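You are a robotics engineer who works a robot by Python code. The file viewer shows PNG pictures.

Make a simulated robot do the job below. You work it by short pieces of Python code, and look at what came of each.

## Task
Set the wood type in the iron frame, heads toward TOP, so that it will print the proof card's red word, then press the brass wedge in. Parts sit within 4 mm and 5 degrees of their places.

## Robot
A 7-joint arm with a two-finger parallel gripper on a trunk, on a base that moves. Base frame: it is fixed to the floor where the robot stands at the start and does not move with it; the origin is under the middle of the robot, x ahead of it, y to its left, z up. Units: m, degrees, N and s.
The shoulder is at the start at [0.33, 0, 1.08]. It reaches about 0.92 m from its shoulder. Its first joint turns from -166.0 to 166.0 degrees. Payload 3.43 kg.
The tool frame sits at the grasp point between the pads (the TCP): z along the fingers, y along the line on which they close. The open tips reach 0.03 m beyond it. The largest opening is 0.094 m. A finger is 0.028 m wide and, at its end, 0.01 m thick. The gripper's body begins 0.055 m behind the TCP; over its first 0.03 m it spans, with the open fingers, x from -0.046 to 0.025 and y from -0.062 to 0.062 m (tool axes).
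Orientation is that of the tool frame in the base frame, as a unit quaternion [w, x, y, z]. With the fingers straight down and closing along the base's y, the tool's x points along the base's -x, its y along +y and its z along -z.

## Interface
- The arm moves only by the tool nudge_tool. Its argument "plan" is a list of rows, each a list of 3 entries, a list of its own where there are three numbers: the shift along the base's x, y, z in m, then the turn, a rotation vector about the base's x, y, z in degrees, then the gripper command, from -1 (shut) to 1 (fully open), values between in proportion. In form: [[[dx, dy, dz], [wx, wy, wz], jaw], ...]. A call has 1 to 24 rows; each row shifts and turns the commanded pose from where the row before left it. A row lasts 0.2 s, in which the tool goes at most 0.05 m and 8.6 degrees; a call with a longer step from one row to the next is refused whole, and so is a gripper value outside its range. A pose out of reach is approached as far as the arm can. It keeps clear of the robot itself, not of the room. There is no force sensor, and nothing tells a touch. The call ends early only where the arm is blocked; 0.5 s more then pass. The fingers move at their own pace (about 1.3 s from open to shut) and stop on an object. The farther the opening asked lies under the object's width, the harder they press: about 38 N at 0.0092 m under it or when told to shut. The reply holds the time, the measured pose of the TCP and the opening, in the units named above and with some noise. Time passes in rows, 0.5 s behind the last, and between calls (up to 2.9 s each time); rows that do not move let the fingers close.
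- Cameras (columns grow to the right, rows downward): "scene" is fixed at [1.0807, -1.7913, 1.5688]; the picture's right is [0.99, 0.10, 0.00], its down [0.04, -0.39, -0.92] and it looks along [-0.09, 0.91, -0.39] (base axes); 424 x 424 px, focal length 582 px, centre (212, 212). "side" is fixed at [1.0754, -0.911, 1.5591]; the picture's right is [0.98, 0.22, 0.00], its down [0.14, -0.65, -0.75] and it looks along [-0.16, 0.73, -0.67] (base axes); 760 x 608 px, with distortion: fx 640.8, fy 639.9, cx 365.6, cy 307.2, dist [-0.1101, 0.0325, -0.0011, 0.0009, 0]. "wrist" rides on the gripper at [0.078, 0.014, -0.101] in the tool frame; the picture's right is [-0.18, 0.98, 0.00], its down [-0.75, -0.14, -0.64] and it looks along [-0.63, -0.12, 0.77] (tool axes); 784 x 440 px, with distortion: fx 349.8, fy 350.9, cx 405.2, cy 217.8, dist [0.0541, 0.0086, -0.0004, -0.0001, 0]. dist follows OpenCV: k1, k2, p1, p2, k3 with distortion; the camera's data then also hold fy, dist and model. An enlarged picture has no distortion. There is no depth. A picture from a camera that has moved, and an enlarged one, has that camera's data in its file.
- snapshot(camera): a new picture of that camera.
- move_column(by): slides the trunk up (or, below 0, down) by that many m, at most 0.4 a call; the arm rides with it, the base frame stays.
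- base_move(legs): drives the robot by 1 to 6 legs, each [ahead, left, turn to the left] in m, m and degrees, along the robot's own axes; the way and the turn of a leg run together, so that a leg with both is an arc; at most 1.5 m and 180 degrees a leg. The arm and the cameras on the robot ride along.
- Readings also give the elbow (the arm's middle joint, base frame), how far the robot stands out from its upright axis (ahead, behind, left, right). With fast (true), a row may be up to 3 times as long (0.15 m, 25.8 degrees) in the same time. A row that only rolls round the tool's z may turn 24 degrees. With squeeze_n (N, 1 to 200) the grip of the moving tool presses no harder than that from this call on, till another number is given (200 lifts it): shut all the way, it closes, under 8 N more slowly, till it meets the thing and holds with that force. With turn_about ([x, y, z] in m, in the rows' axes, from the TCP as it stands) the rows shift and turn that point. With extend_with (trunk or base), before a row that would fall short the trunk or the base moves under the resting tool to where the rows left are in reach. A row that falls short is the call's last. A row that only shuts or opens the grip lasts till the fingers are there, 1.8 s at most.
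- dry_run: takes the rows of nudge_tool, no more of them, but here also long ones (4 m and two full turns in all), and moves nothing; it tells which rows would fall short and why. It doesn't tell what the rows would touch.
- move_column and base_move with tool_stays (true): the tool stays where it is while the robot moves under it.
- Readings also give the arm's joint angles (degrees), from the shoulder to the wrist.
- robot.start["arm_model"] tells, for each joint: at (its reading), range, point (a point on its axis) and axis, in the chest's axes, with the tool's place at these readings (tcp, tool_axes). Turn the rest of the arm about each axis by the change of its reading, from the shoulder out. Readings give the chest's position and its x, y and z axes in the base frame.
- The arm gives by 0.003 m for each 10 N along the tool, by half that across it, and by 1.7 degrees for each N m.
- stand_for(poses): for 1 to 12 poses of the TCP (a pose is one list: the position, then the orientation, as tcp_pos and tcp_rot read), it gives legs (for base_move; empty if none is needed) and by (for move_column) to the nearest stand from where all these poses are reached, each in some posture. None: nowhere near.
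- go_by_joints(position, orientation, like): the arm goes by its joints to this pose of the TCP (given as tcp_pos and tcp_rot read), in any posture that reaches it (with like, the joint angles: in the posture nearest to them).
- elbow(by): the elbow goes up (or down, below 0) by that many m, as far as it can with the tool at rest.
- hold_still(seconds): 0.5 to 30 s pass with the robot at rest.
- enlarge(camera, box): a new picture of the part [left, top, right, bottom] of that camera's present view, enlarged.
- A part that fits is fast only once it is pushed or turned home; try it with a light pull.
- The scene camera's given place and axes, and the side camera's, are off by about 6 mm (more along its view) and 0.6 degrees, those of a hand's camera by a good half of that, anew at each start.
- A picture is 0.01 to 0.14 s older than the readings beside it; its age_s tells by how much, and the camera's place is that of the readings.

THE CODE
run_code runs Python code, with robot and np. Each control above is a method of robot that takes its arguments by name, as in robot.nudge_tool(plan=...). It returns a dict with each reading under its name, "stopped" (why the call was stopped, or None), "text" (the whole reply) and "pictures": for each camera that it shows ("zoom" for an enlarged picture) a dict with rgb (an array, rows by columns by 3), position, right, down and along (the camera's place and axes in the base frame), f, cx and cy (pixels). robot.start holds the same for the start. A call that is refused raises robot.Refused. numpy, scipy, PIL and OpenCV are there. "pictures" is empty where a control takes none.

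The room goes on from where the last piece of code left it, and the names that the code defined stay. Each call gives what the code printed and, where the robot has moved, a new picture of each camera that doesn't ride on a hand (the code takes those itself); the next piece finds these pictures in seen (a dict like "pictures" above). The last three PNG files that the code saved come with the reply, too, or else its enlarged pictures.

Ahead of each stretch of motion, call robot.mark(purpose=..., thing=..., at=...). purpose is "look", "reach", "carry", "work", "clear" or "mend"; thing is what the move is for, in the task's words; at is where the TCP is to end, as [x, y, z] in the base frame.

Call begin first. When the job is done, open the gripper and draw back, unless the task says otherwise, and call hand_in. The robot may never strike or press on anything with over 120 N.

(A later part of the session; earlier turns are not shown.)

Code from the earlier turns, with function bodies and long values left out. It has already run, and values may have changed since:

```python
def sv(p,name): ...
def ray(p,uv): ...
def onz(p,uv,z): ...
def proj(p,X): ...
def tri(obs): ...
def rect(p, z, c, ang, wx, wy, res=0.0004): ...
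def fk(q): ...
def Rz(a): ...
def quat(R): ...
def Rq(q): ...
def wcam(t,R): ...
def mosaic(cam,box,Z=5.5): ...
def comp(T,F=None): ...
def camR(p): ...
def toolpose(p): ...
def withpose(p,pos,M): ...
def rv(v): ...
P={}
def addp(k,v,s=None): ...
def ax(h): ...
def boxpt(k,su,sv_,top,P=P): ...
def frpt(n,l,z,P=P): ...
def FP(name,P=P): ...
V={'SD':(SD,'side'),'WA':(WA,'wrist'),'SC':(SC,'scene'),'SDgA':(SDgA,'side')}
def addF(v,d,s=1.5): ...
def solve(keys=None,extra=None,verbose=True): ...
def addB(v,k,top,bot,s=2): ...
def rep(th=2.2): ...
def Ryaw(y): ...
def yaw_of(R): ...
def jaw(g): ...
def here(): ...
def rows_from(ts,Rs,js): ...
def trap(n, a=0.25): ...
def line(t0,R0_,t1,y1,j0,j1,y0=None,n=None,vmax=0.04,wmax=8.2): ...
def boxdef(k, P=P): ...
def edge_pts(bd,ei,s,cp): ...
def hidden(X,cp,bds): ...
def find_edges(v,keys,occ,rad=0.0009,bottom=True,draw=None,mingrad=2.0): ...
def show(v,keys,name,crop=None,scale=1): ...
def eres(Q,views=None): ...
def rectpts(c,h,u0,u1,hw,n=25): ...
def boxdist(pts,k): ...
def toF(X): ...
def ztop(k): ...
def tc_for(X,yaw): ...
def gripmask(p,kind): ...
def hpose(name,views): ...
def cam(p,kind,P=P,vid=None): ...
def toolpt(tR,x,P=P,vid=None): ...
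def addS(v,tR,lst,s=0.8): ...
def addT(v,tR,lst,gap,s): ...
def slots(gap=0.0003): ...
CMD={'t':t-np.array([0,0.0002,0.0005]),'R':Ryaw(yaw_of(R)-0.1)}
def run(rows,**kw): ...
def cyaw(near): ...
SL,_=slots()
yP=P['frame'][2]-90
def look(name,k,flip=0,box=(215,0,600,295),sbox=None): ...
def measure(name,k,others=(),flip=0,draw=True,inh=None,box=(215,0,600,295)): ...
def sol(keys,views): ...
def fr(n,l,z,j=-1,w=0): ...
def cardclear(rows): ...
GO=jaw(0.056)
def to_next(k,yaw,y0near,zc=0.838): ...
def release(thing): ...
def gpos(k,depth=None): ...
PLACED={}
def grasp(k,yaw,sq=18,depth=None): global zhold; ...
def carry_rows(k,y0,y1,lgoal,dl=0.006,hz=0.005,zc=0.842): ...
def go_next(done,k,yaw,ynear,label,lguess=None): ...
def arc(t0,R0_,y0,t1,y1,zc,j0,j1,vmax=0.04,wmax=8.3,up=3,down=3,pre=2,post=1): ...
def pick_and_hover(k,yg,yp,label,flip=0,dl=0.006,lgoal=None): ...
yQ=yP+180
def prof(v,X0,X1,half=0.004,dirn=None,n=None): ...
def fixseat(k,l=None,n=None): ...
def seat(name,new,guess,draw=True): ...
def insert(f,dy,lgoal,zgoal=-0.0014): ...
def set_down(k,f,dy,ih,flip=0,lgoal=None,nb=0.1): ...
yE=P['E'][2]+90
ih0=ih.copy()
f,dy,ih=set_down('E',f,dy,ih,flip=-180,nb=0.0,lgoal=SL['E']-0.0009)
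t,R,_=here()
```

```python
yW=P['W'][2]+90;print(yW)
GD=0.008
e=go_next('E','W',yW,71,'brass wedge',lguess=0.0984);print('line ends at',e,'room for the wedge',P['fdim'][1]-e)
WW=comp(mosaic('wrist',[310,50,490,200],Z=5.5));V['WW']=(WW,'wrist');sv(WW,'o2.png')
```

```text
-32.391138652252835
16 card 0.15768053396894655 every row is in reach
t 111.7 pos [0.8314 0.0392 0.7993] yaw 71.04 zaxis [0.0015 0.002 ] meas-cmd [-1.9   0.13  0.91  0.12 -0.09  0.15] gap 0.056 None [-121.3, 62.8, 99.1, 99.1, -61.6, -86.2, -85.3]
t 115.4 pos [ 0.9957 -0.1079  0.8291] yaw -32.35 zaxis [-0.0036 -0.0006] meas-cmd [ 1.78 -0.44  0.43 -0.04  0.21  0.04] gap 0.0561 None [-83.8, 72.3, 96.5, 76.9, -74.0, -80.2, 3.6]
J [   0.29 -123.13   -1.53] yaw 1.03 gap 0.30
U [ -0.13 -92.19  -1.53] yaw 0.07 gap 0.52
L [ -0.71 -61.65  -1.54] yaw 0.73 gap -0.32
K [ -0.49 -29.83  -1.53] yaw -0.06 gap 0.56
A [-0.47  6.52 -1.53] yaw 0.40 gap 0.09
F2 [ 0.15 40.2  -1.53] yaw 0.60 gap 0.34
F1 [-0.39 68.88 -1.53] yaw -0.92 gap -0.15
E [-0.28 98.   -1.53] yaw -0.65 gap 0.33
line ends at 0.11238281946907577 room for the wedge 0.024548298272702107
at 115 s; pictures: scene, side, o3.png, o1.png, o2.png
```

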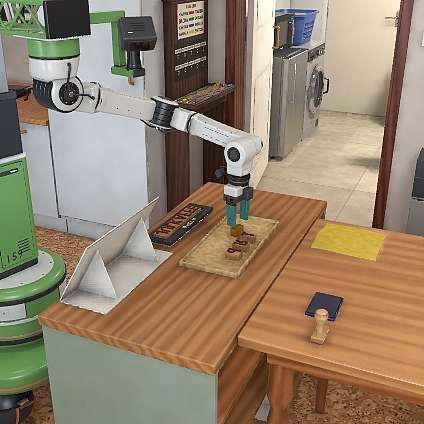

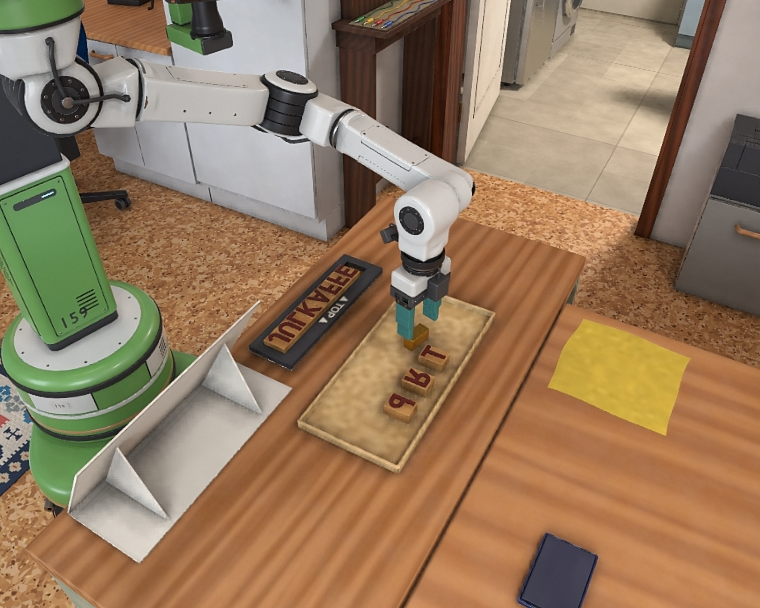

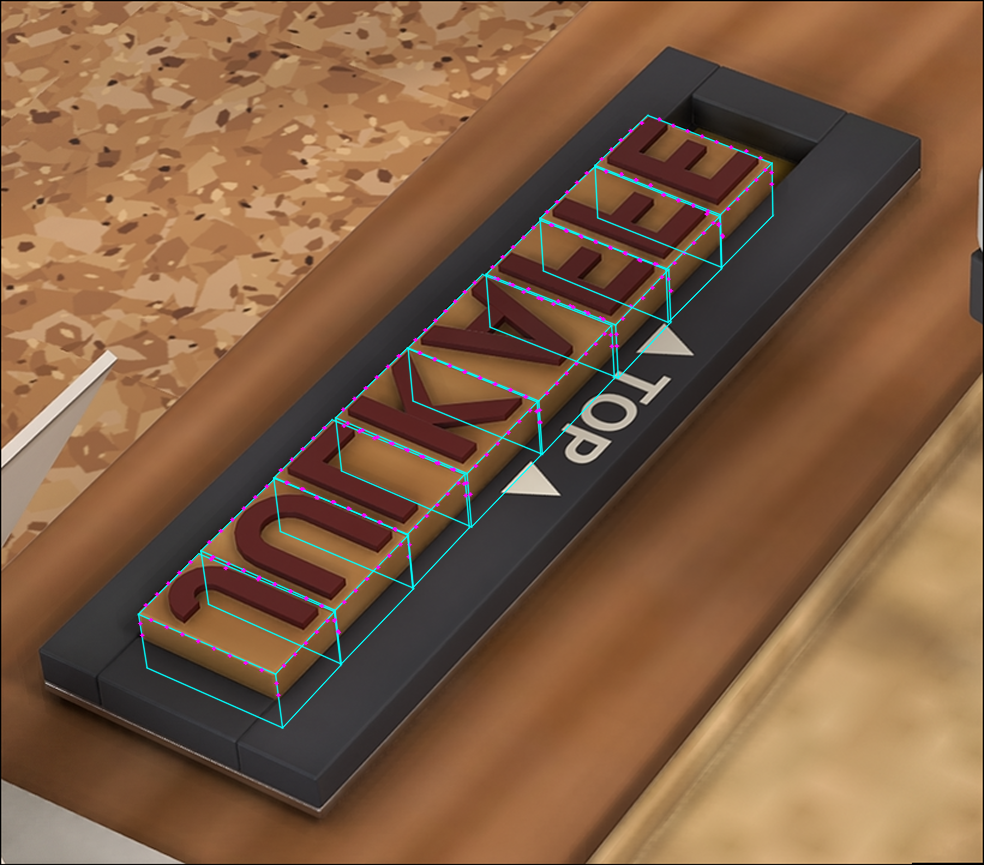

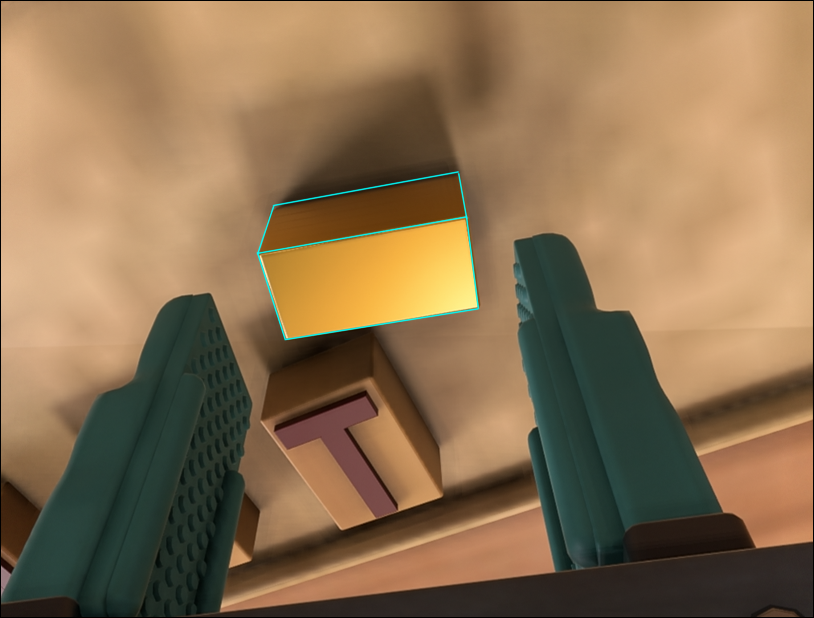

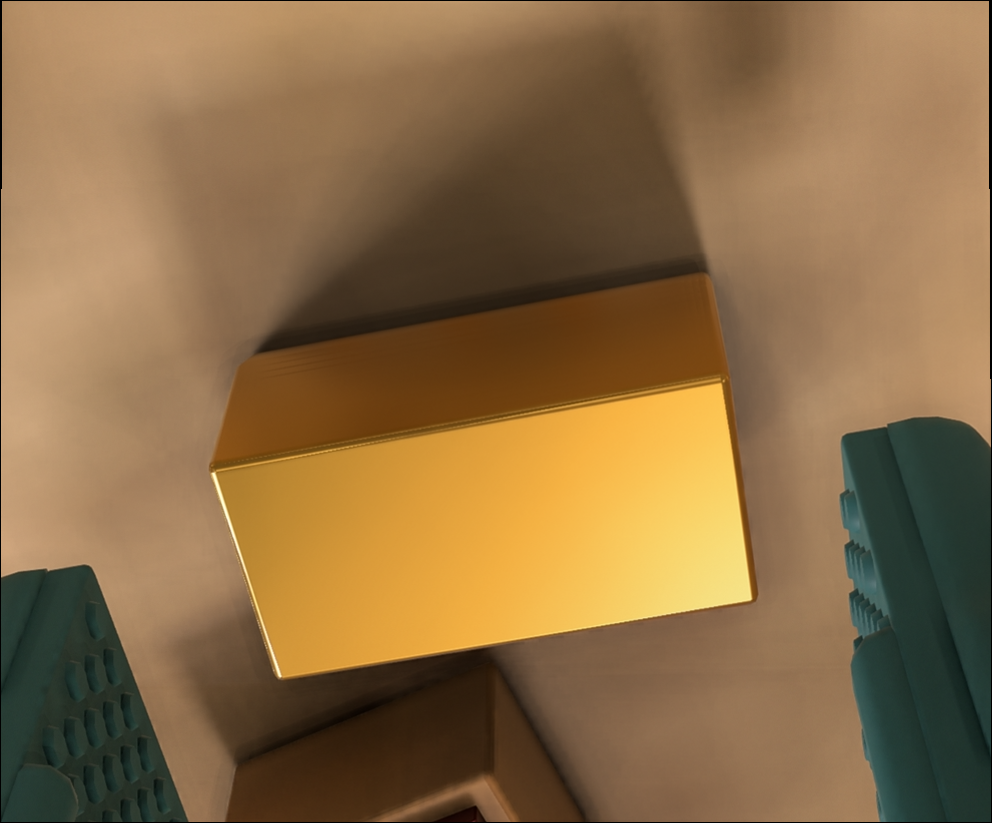

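```python
OFF=0.003;LW=0.1253
tgt=tc_for(gpos('W',0.008),yW)+Ryaw(yW)[:,0]*OFF
rows=line(CMD['t'],CMD['R'],tgt,yW,GO,GO,y0=cyaw(yW),n=3)+[[[0,0,0],[0,0,0],GO],[[0,0,0],[0,0,0],-1]]
r=run(rows,squeeze_n=38);zhold=tgt[2]-P['ztray'][0]
assert 0.039<r['finger_gap']<0.045
hov=tc_for(frpt(0,LW+OFF,0.014+zhold),yP)
rows=arc(CMD['t'],CMD['R'],cyaw(yW),hov,yP,0.848,-1,-1,up=3,down=3,pre=2,post=1)+[[[0,0,0],[0,0,0],-1]]
dr=robot.dry_run(plan=rows)['text'];print(len(rows),cardclear(rows),dr);assert dr.startswith('every')
robot.mark(purpose='carry',thing='brass wedge',at=frpt(0,LW+OFF,-0.012+zhold).round(4).tolist())
r=run(rows)
f,dy,ih=measure('W_1','W',others=list(PLACED.values()),inh=np.array([-OFF,0,zhold-P['wdim'][1]/2]))
```

```text
t 117.7 pos [ 0.9923 -0.1053  0.8037] yaw -32.13 zaxis [-0.002  0.001] meas-cmd [ 0.88  0.54 -0.96  0.06  0.11  0.26] gap 0.0435 None [-84.0, 70.0, 97.5, 75.4, -72.2, -78.4, 4.4]
16 0.1766603034134203 every row is in reach
t 121.1 pos [0.844  0.0675 0.83  ] yaw -108.89 zaxis [-0.0003 -0.002 ] meas-cmd [ 0.14 -0.89 -0.14 -0.11  0.02  0.31] gap 0.0435 None [-116.7, 80.6, 109.0, 96.1, -78.1, -72.5, 92.7]
W@W_1 n,l,z mm [ -0.27 124.61  27.7 ] yaw 0.05 tilt [-0.94  0.47] in tool [-2.57 -0.3  33.94] pose corr [-0.56 -0.12 -0.75] rms [0.98, 0.77]
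at 121 s; pictures: scene, side, o1.png, o2.png
```

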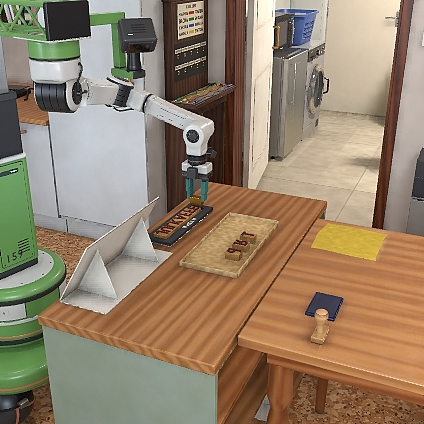

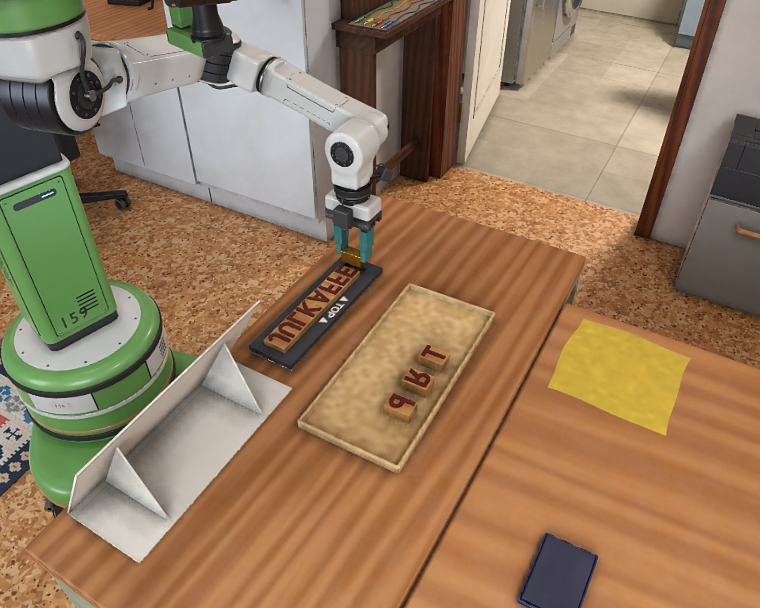

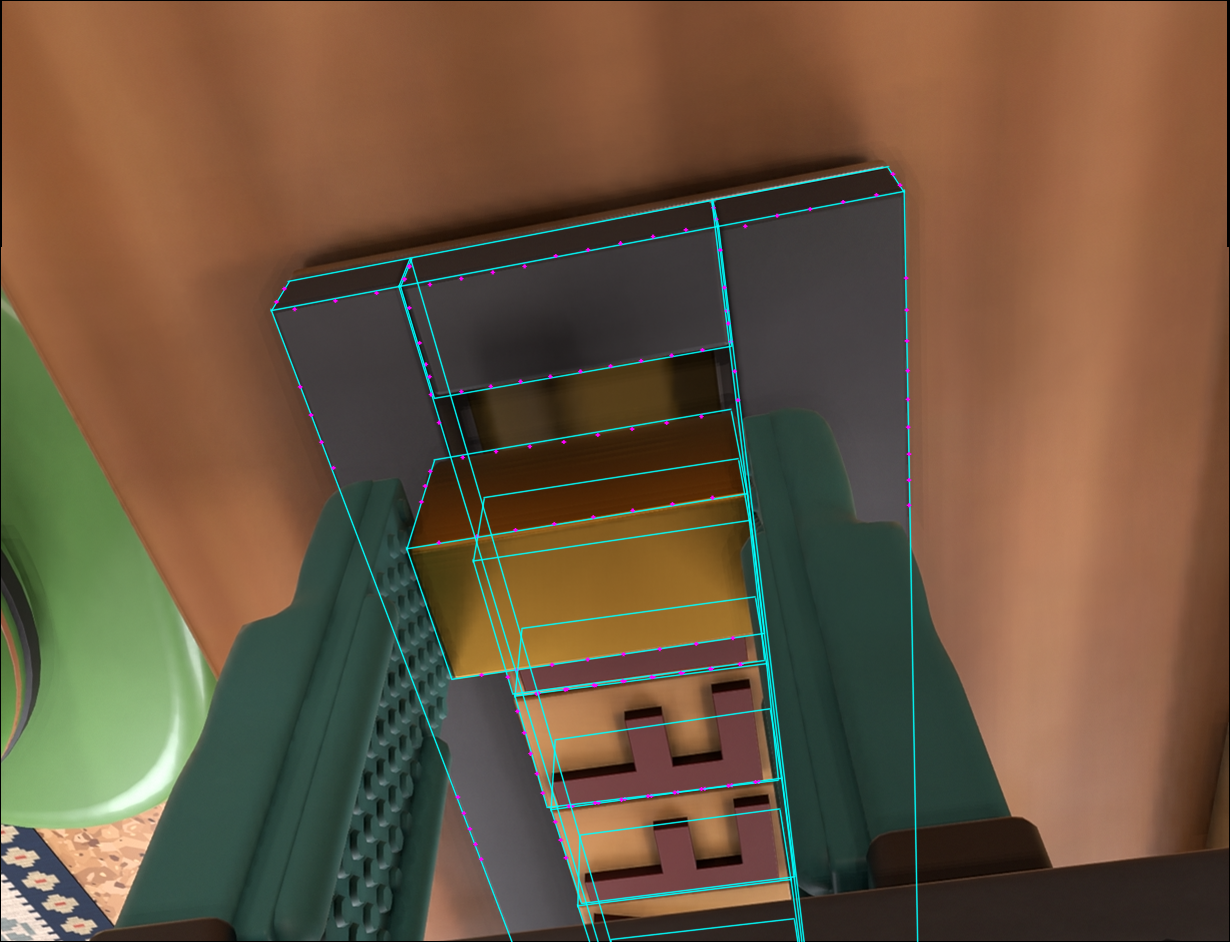

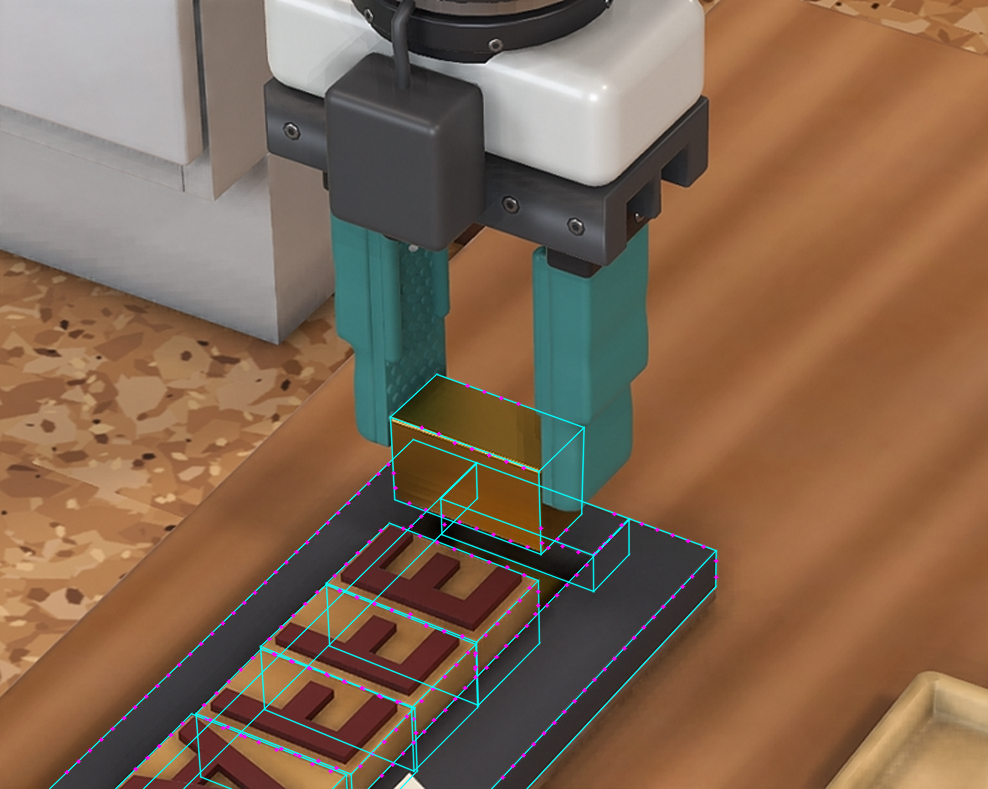

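```python
ih0=ih.copy()
r=run([fr(0.2,0.3,-3),fr(0,0,-6),fr(0,0,-4)])
f,dy,ih=measure('W_2','W',others=list(PLACED.values()),inh=ih0)
t,R,_=here();print('by the hand pose',toF(t+P['pW_2'][:3]+R@ih0)*1000)
```

```text
t 122.0 pos [0.8448 0.068  0.8174] yaw -108.78 zaxis [-0.0008 -0.0028] meas-cmd [ 0.63 -0.66  0.24 -0.16  0.05  0.42] gap 0.0435 None [-116.3, 79.5, 109.6, 94.9, -77.3, -71.8, 93.2]
W@W_2 n,l,z mm [  0.98 125.34  16.03] yaw 0.06 tilt [-0.66  0.49] in tool [-2.29 -0.34 34.09] pose corr [ 0.05 -0.54  0.35] rms [1.1, 0.77]
by the hand pose [  1.0217 125.0569  16.1768]
at 122 s; pictures: scene, side, o1.png, o2.png
```

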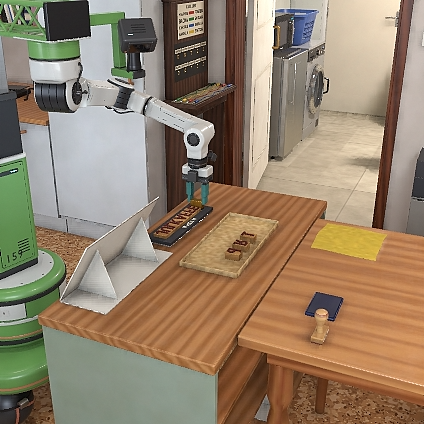

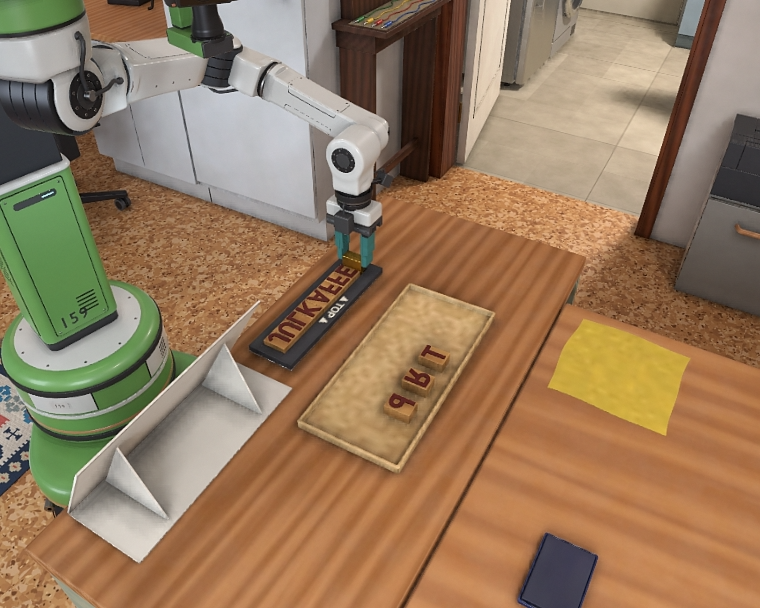

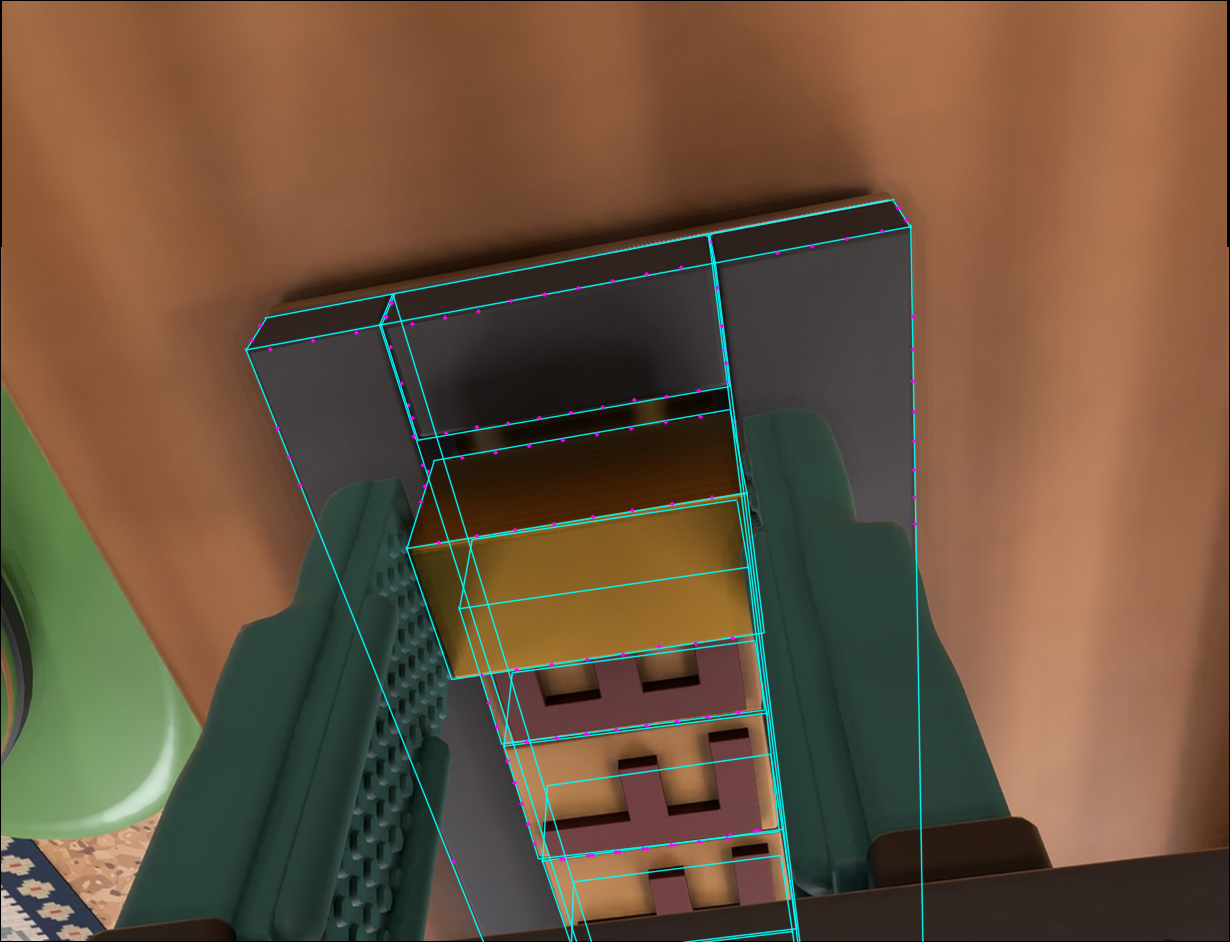

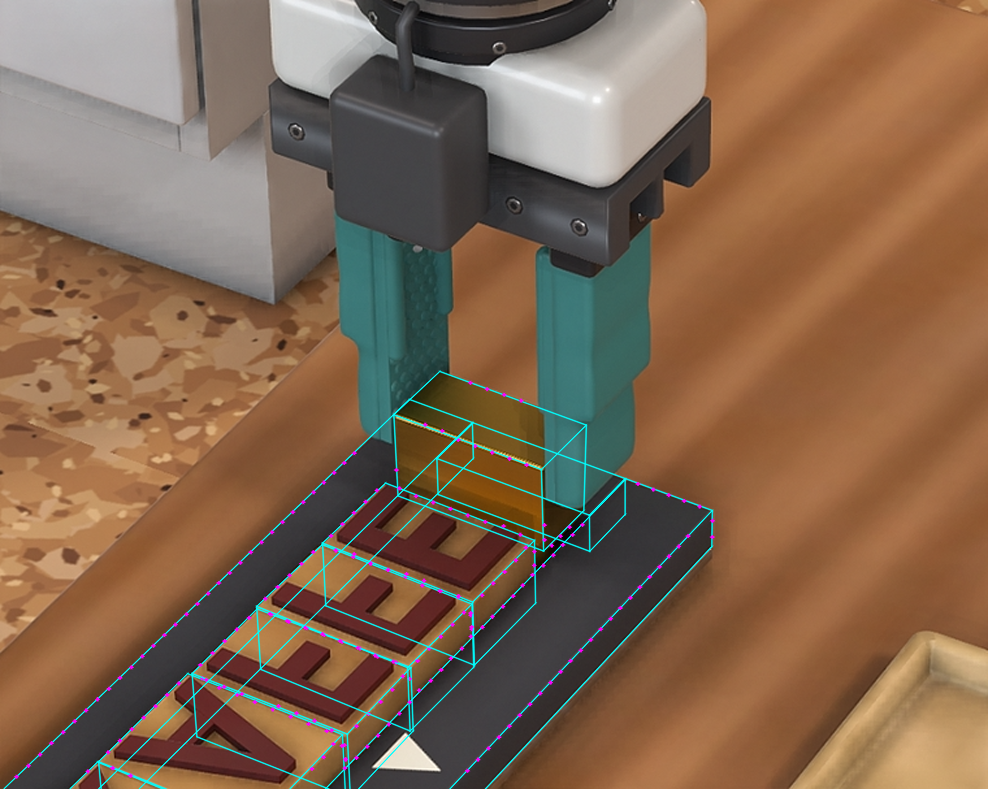

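```python
robot.mark(purpose='work',thing='brass wedge',at=frpt(0,LW+OFF,-0.012+zhold).round(4).tolist())
r=run([fr(-1.0,0,-0.8),fr(0,0,-3),fr(0,0,-4),fr(0,0,-4),fr(0,0,-2.8)])
def wedge_state(name):
    f,dy,ih=measure(name,'W',others=list(PLACED.values()),inh=ih0)
    t,R,_=here();tt=t+P['p'+name][:3];print('by the hand pose',toF(tt+R@ih0)*1000,'true-cmd',(tt-CMD['t'])*1000)
wedge_state('W_3')
```

```text
t 123.2 pos [0.8429 0.0684 0.8034] yaw -108.95 zaxis [ 0.0003 -0.0024] meas-cmd [-0.32 -0.53  0.77 -0.14 -0.02  0.25] gap 0.0435 None [-116.3, 78.1, 110.4, 93.7, -76.1, -70.9, 93.6]
W@W_3 n,l,z mm [ -1.18 126.56   2.41] yaw -0.14 tilt [-0.18  0.52] in tool [-1.85 -1.05 33.22] pose corr [ 0.8   0.21 -0.07] rms [1.05, 0.7]
by the hand pose [ -0.4331 125.8443   1.6876] true-cmd [ 0.4756 -0.3191  0.6949]
at 123 s; pictures: scene, side, o1.png, o2.png
```

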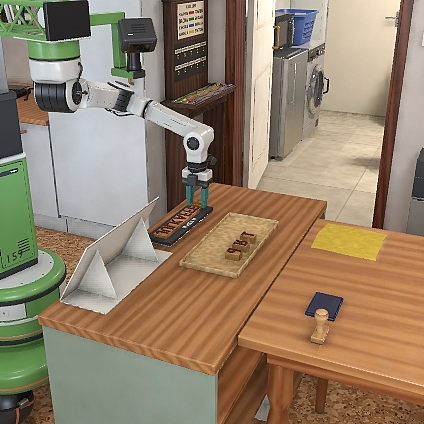

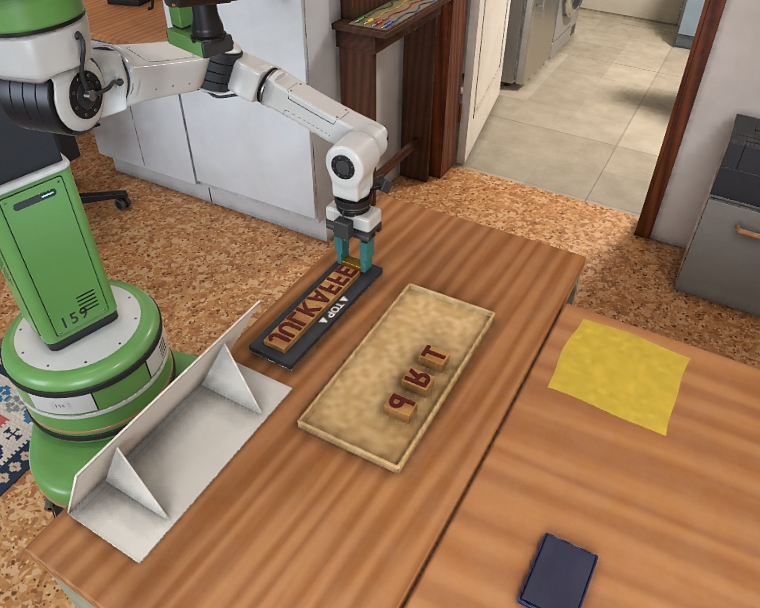

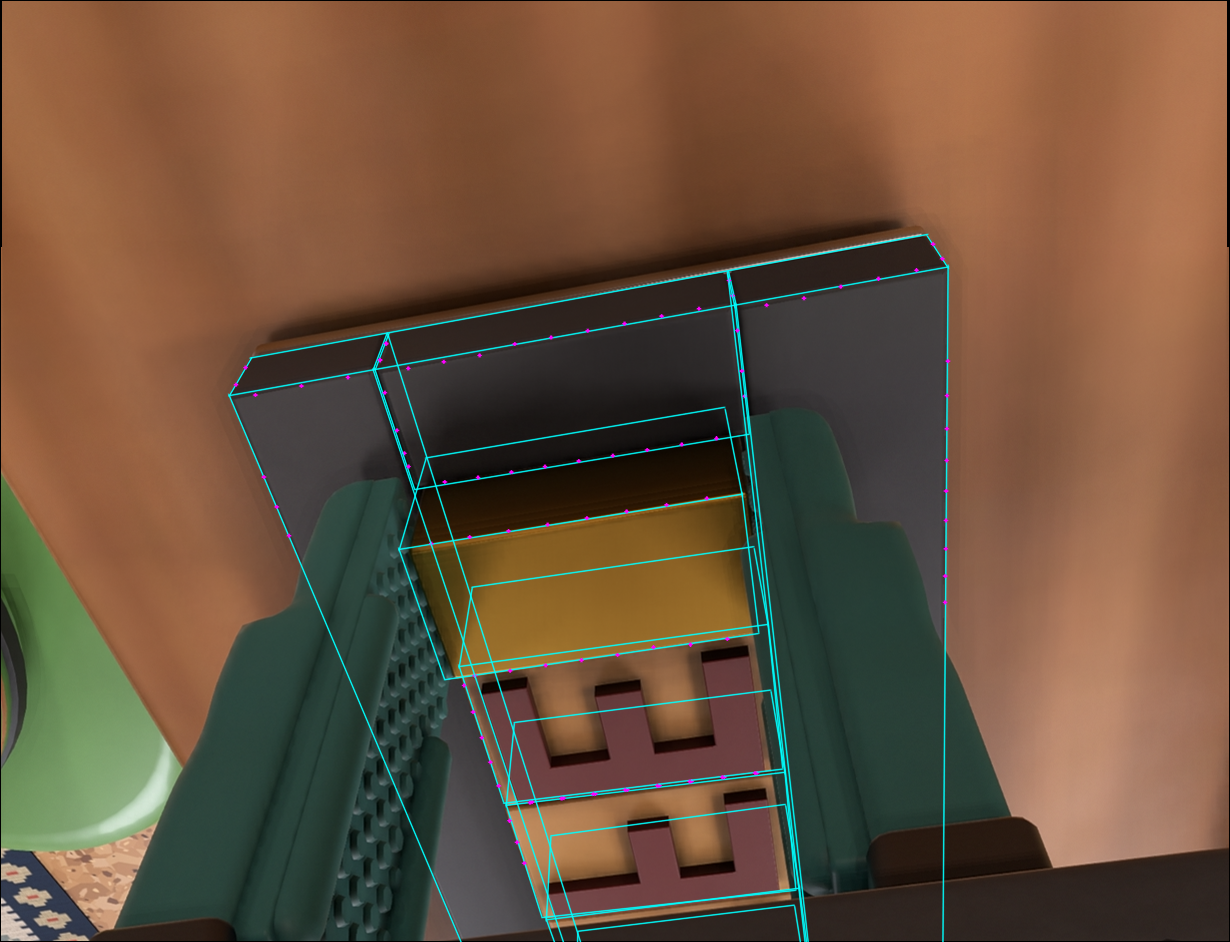

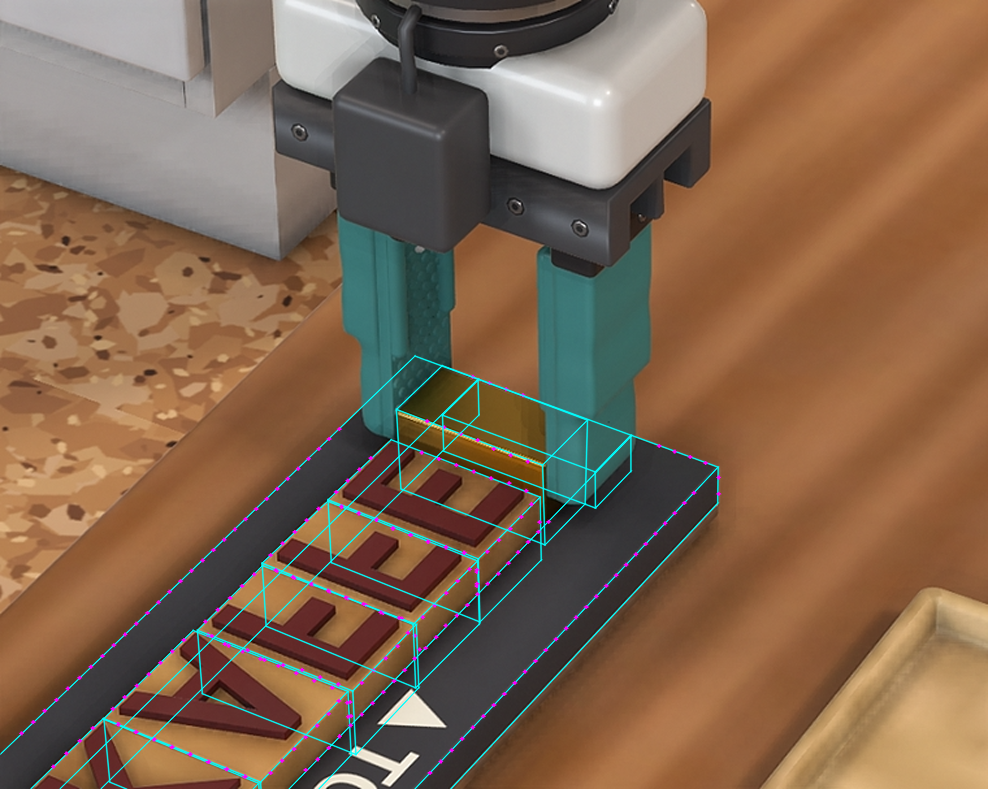

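```python
r=run([fr(0.2,0,-2),fr(0,0,-2),fr(0,0,-2),fr(0,0,-2),fr(0,0,0),fr(0,0,0)])
wedge_state('W_4')
```

```text
t 124.5 pos [0.8429 0.0683 0.8035] yaw -108.94 zaxis [ 0.0011 -0.0006] meas-cmd [-0.52 -0.6   8.91 -0.04 -0.06  0.26] gap 0.0435 None [-116.2, 78.1, 110.4, 93.7, -75.9, -71.0, 93.5]
W@W_4 n,l,z mm [ -0.22 126.2    2.39] yaw 0.02 tilt [-0.03  0.27] in tool [-2.01 -0.27 33.49] pose corr [0.88 0.03 0.04] rms [1.11, 0.75]
by the hand pose [ -0.2483 125.6384   1.9423] true-cmd [ 0.3669 -0.5692  8.9547]
at 125 s; pictures: scene, side, o1.png, o2.png
```

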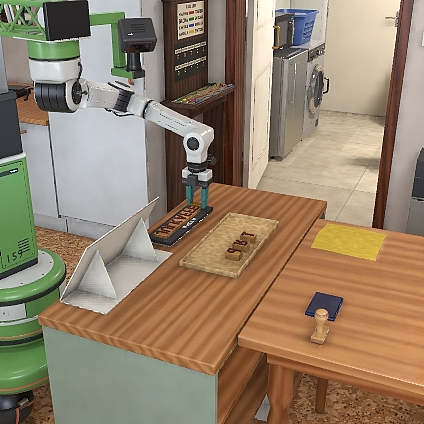

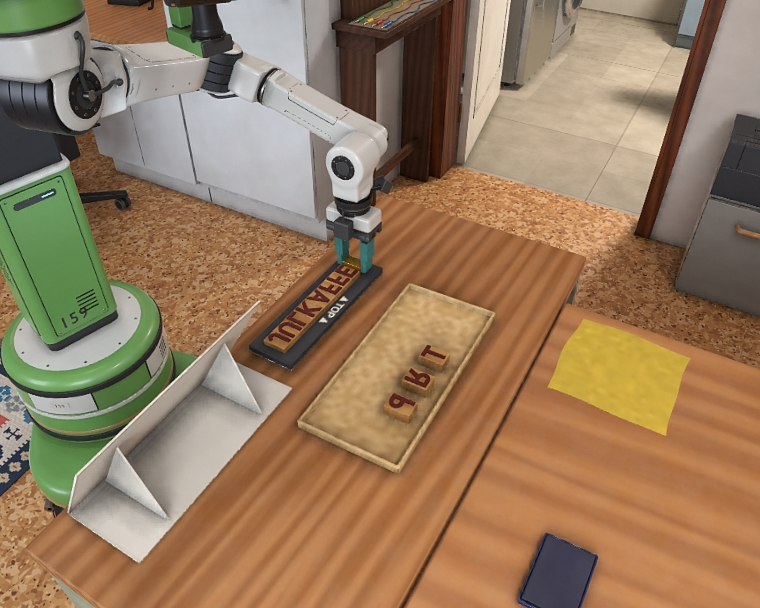

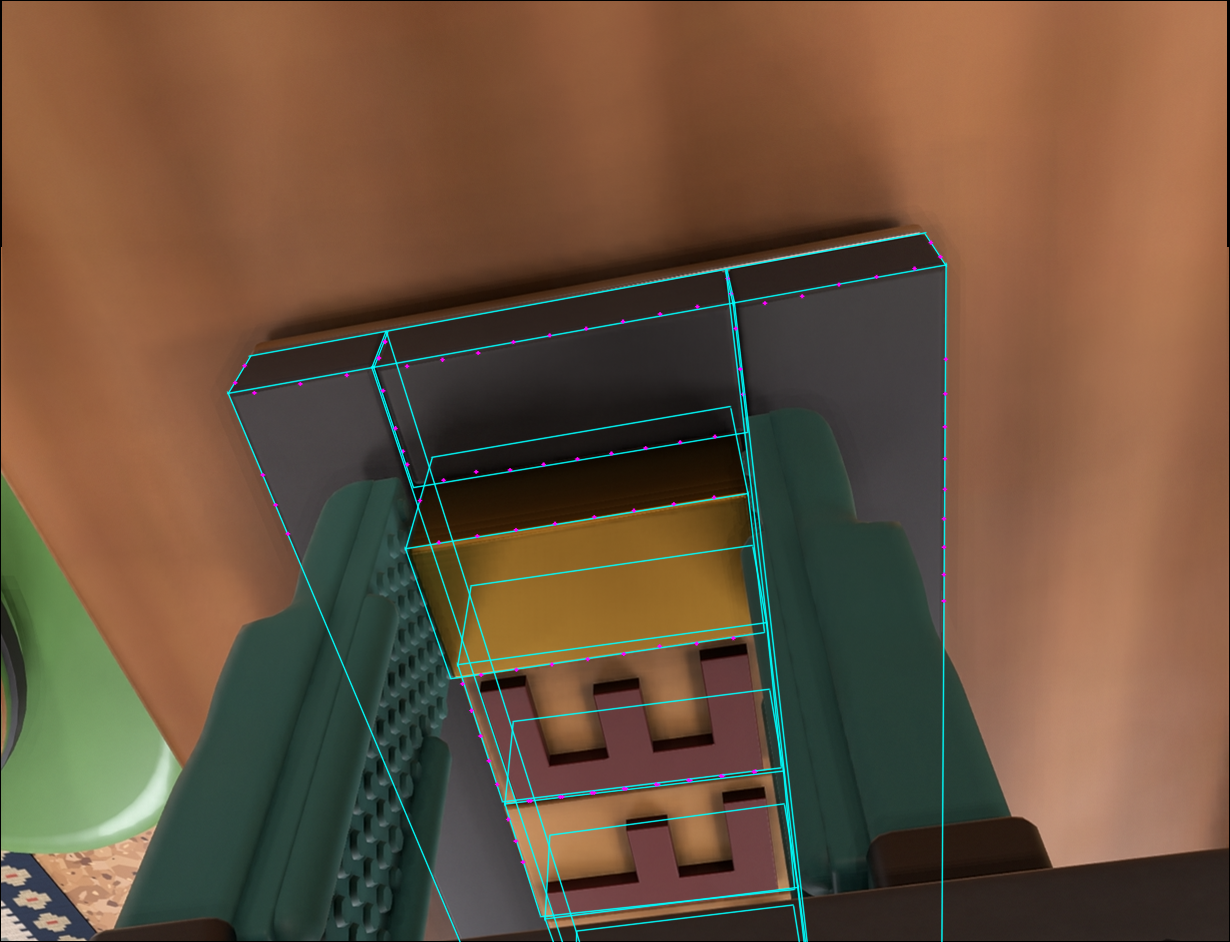

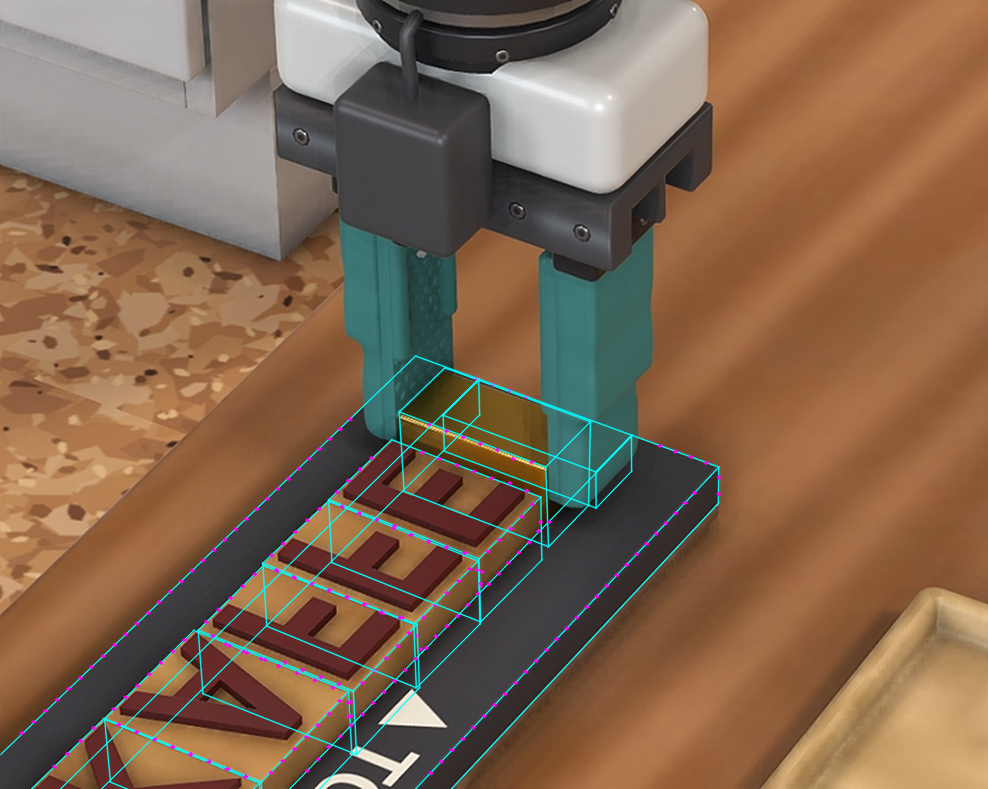

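```python
r=run([fr(0,0,3),fr(0,0,3),fr(0,0,2.5),fr(0,0,1.5),fr(0,0,1.0),fr(0,0,0),fr(0,0,0)])
wedge_state('W_5')
```

```text
t 126.0 pos [0.8428 0.0683 0.8036] yaw -108.93 zaxis [ 0.0014 -0.0004] meas-cmd [-0.57 -0.58 -2.02 -0.03 -0.08  0.27] gap 0.0435 None [-116.3, 78.1, 110.3, 93.9, -75.8, -71.0, 93.4]
W@W_5 n,l,z mm [ -0.22 126.19   2.43] yaw 0.06 tilt [-0.04  0.25] in tool [-1.98 -0.25 33.47] pose corr [ 0.89 -0.03 -0.01] rms [1.17, 0.75]
by the hand pose [ -0.2678 125.5893   1.9602] true-cmd [ 0.3194 -0.6151 -2.0266]
at 126 s; pictures: scene, side, o1.png, o2.png
```

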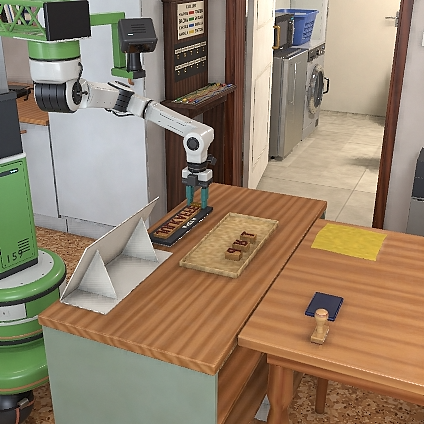

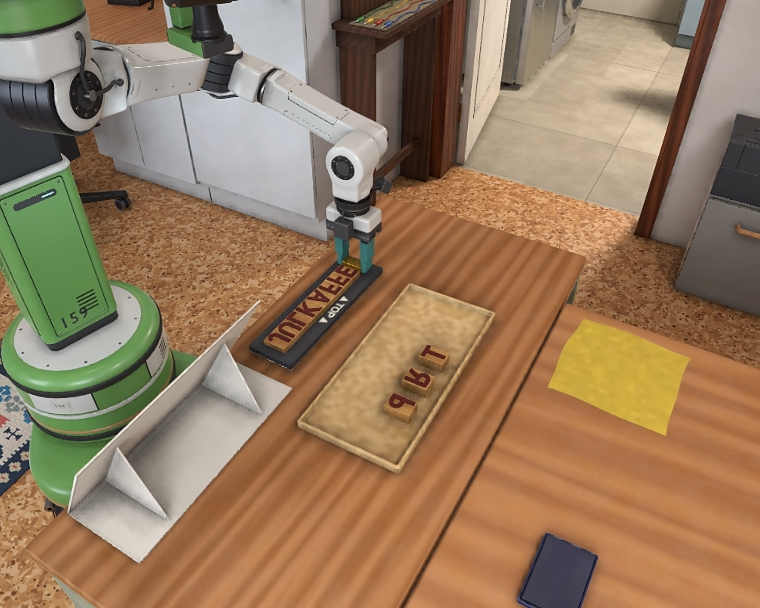

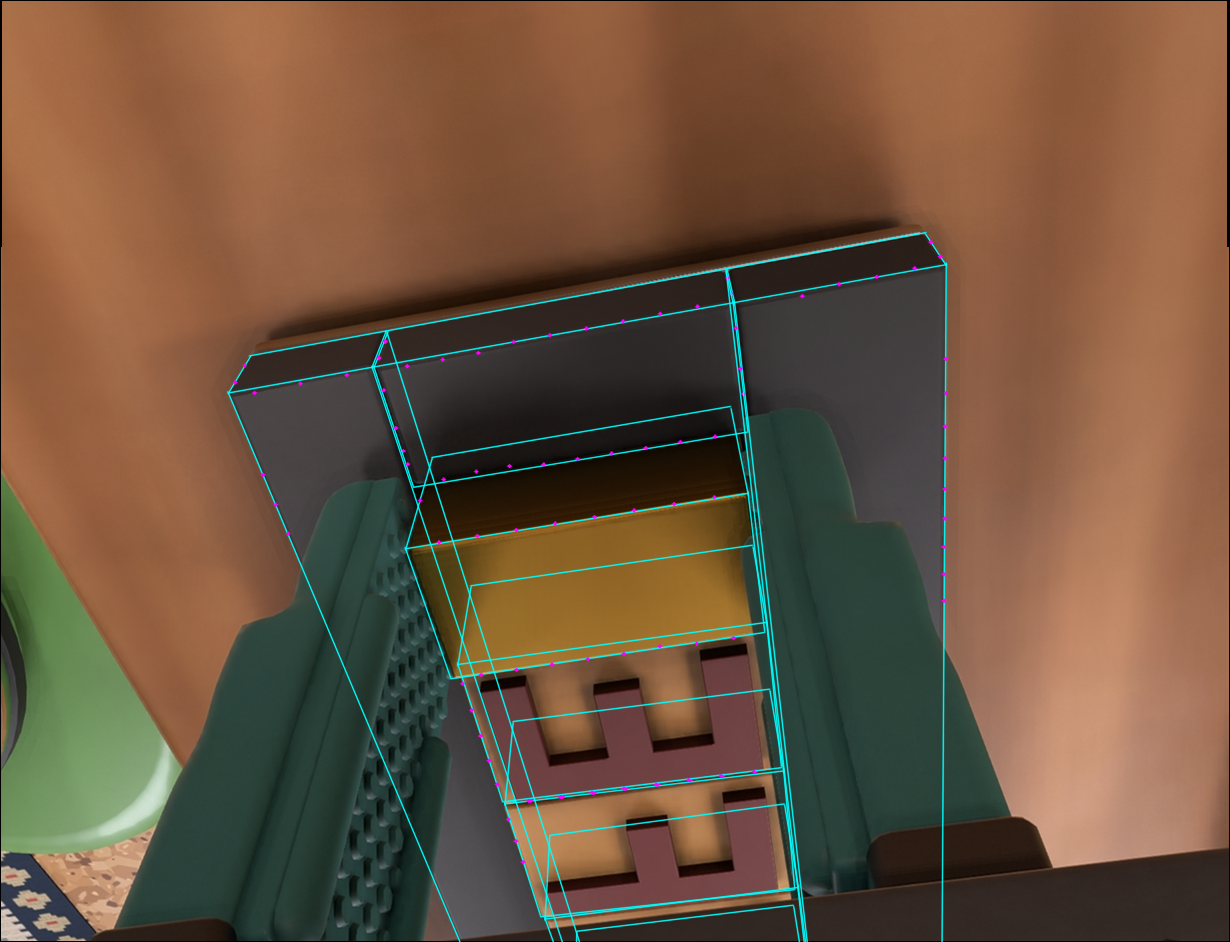

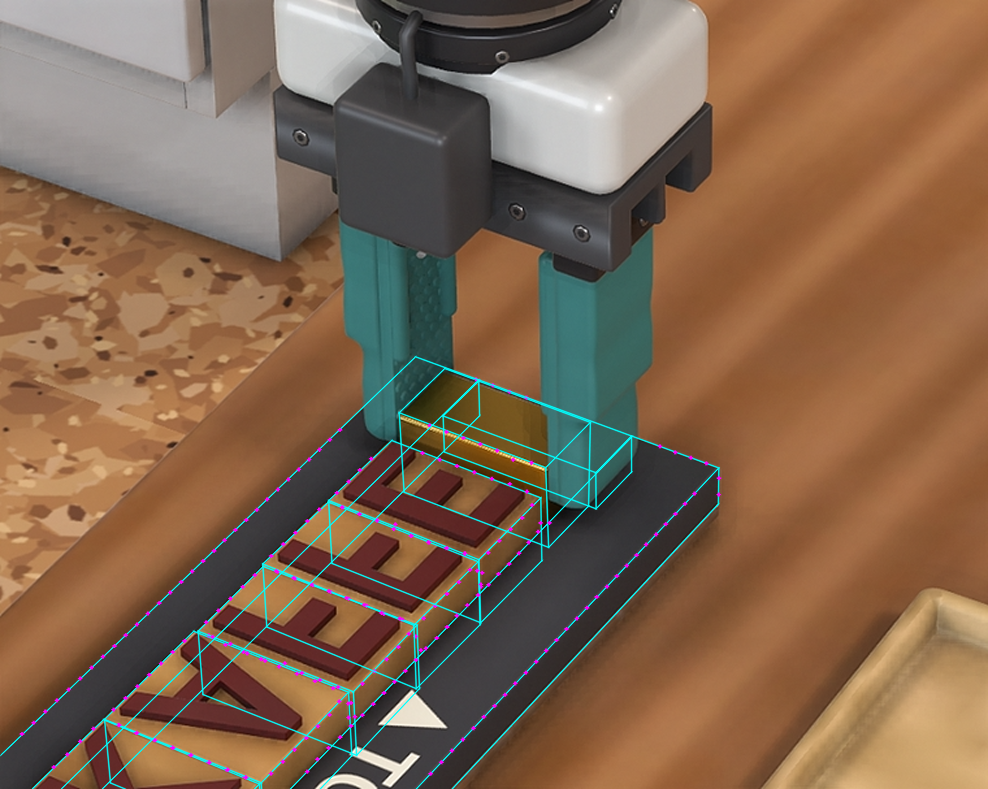

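```python
r=run([fr(0,0,0.5),fr(0,0,0.5)]+[fr(0,0,0)]*4)
f,dy,ih=measure('W_6','W',others=list(PLACED.values()),inh=ih0,draw=False)
t,R,_=here();tt=t+P['pW_6'][:3];print('by the hand pose',toF(tt+R@ih0)*1000,'true-cmd',(tt-CMD['t'])*1000);print(r['text'])
sv(V['SW_6'][0],'o2.png')
```

```text
t 127.3 pos [0.8438 0.0687 0.804 ] yaw -108.69 zaxis [-0.0011  0.0014] meas-cmd [ 0.46 -0.16 -2.54  0.08  0.06  0.51] gap 0.0435 None [-116.3, 78.0, 110.3, 93.9, -75.8, -71.1, 93.4]
W@W_6 n,l,z mm [ -0.38 126.23   2.47] yaw 0.25 tilt [-0.04  0.23] in tool [-2.01 -0.42 33.45] pose corr [-0.03 -0.45 -0.47] rms [1.21, 0.66]
by the hand pose [ -0.262  125.6646   1.9752] true-cmd [ 0.4269 -0.6031 -3.0102]
time: 127.3
tcp_pos: [0.8424, 0.0678, 0.8032]
tcp_rot: [0.0, 0.813, 0.583, 0.0]
finger_gap: 0.0435
joint angles: [-116.3, 78.0, 110.3, 93.9, -75.8, -71.1, 93.4]
elbow: [0.5524, 0.1769, 1.1268]
joints allow a turn about the tool's z of: [80.0, -300.0]
trunk travel left (down, up): [-0.412, 0.198]
robot x, y, heading: [0.1946, 0.0046, -32.9]
stands out: [0.557, 0.45, 0.516, 0.332]
chest position: [0.4738, -0.1769, 1.2137]
chest axes: [[0.8365, -0.548, -0.0002], [0.548, 0.8365, -0.0004], [0.0004, 0.0002, 1.0]]
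at 127 s; pictures: scene, side, o2.png
```

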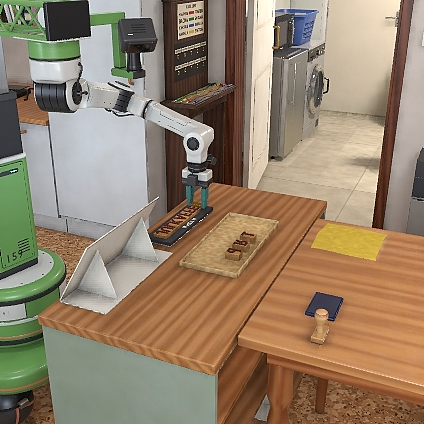

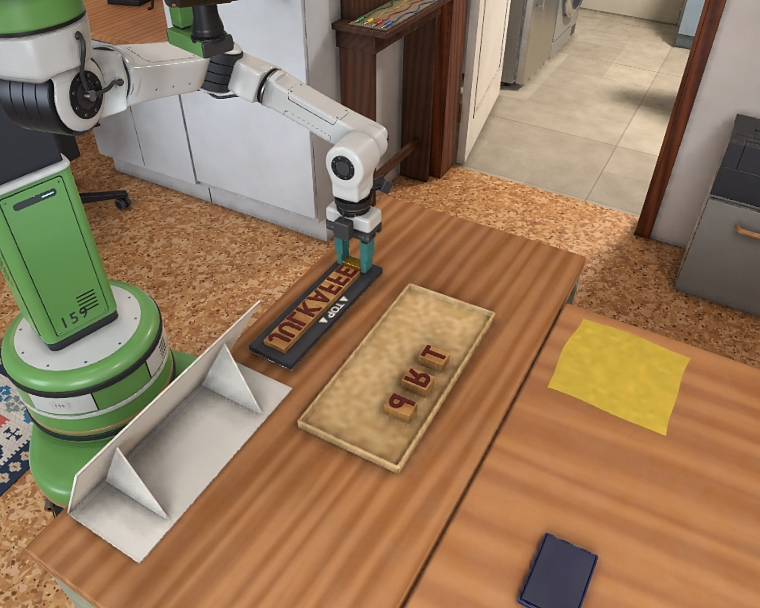

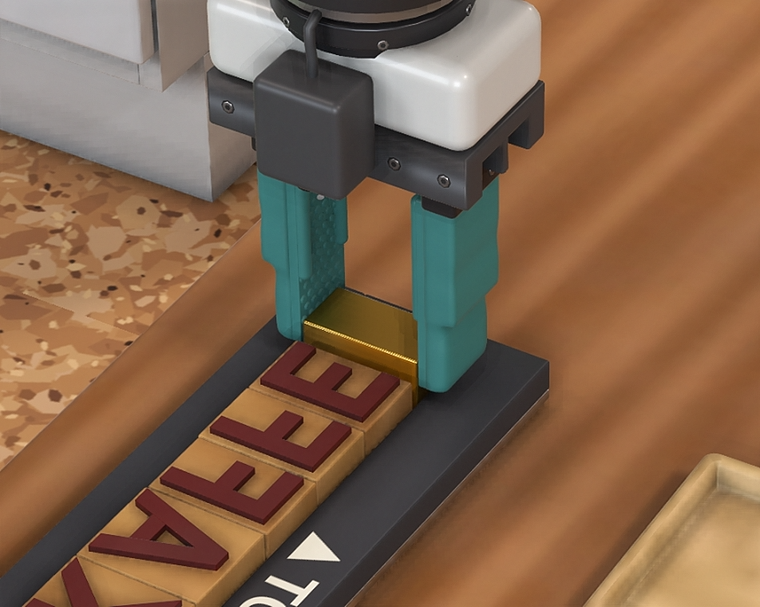

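```python
end=frpt(-0.01,0.165,0.185)
robot.mark(purpose='clear',thing='brass wedge',at=end.round(4).tolist())
r=run([[[0,0,0],[0,0,0],jaw(0.058)]])
f,dy,ih=measure('W_7','W',others=list(PLACED.values()),inh=ih0+[0,0,0.003],draw=False)
t,R,_=here();tt=t+P['pW_7'][:3];print('hand true-cmd',(tt-CMD['t'])*1000,r['chest position'])
sv(V['SW_7'][0],'o2.png')
```

```text
t 128.1 pos [0.8437 0.0677 0.806 ] yaw -108.85 zaxis [0.0021 0.0005] meas-cmd [ 0.29 -1.25 -0.6   0.03 -0.12  0.35] gap 0.0587 None [-116.3, 78.3, 110.1, 94.2, -76.0, -71.3, 93.3]
W@W_7 n,l,z mm [  0.13 125.89   1.96] yaw 0.06 tilt [-0.17  0.42] in tool [-1.81 -0.42 37.24] pose corr [ 0.34 -0.01  0.86] rms [1.2, 0.71]
hand true-cmd [ 0.6256 -1.2532  0.2631] [0.4736, -0.1772, 1.2139]
at 128 s; pictures: scene, side, o2.png
```

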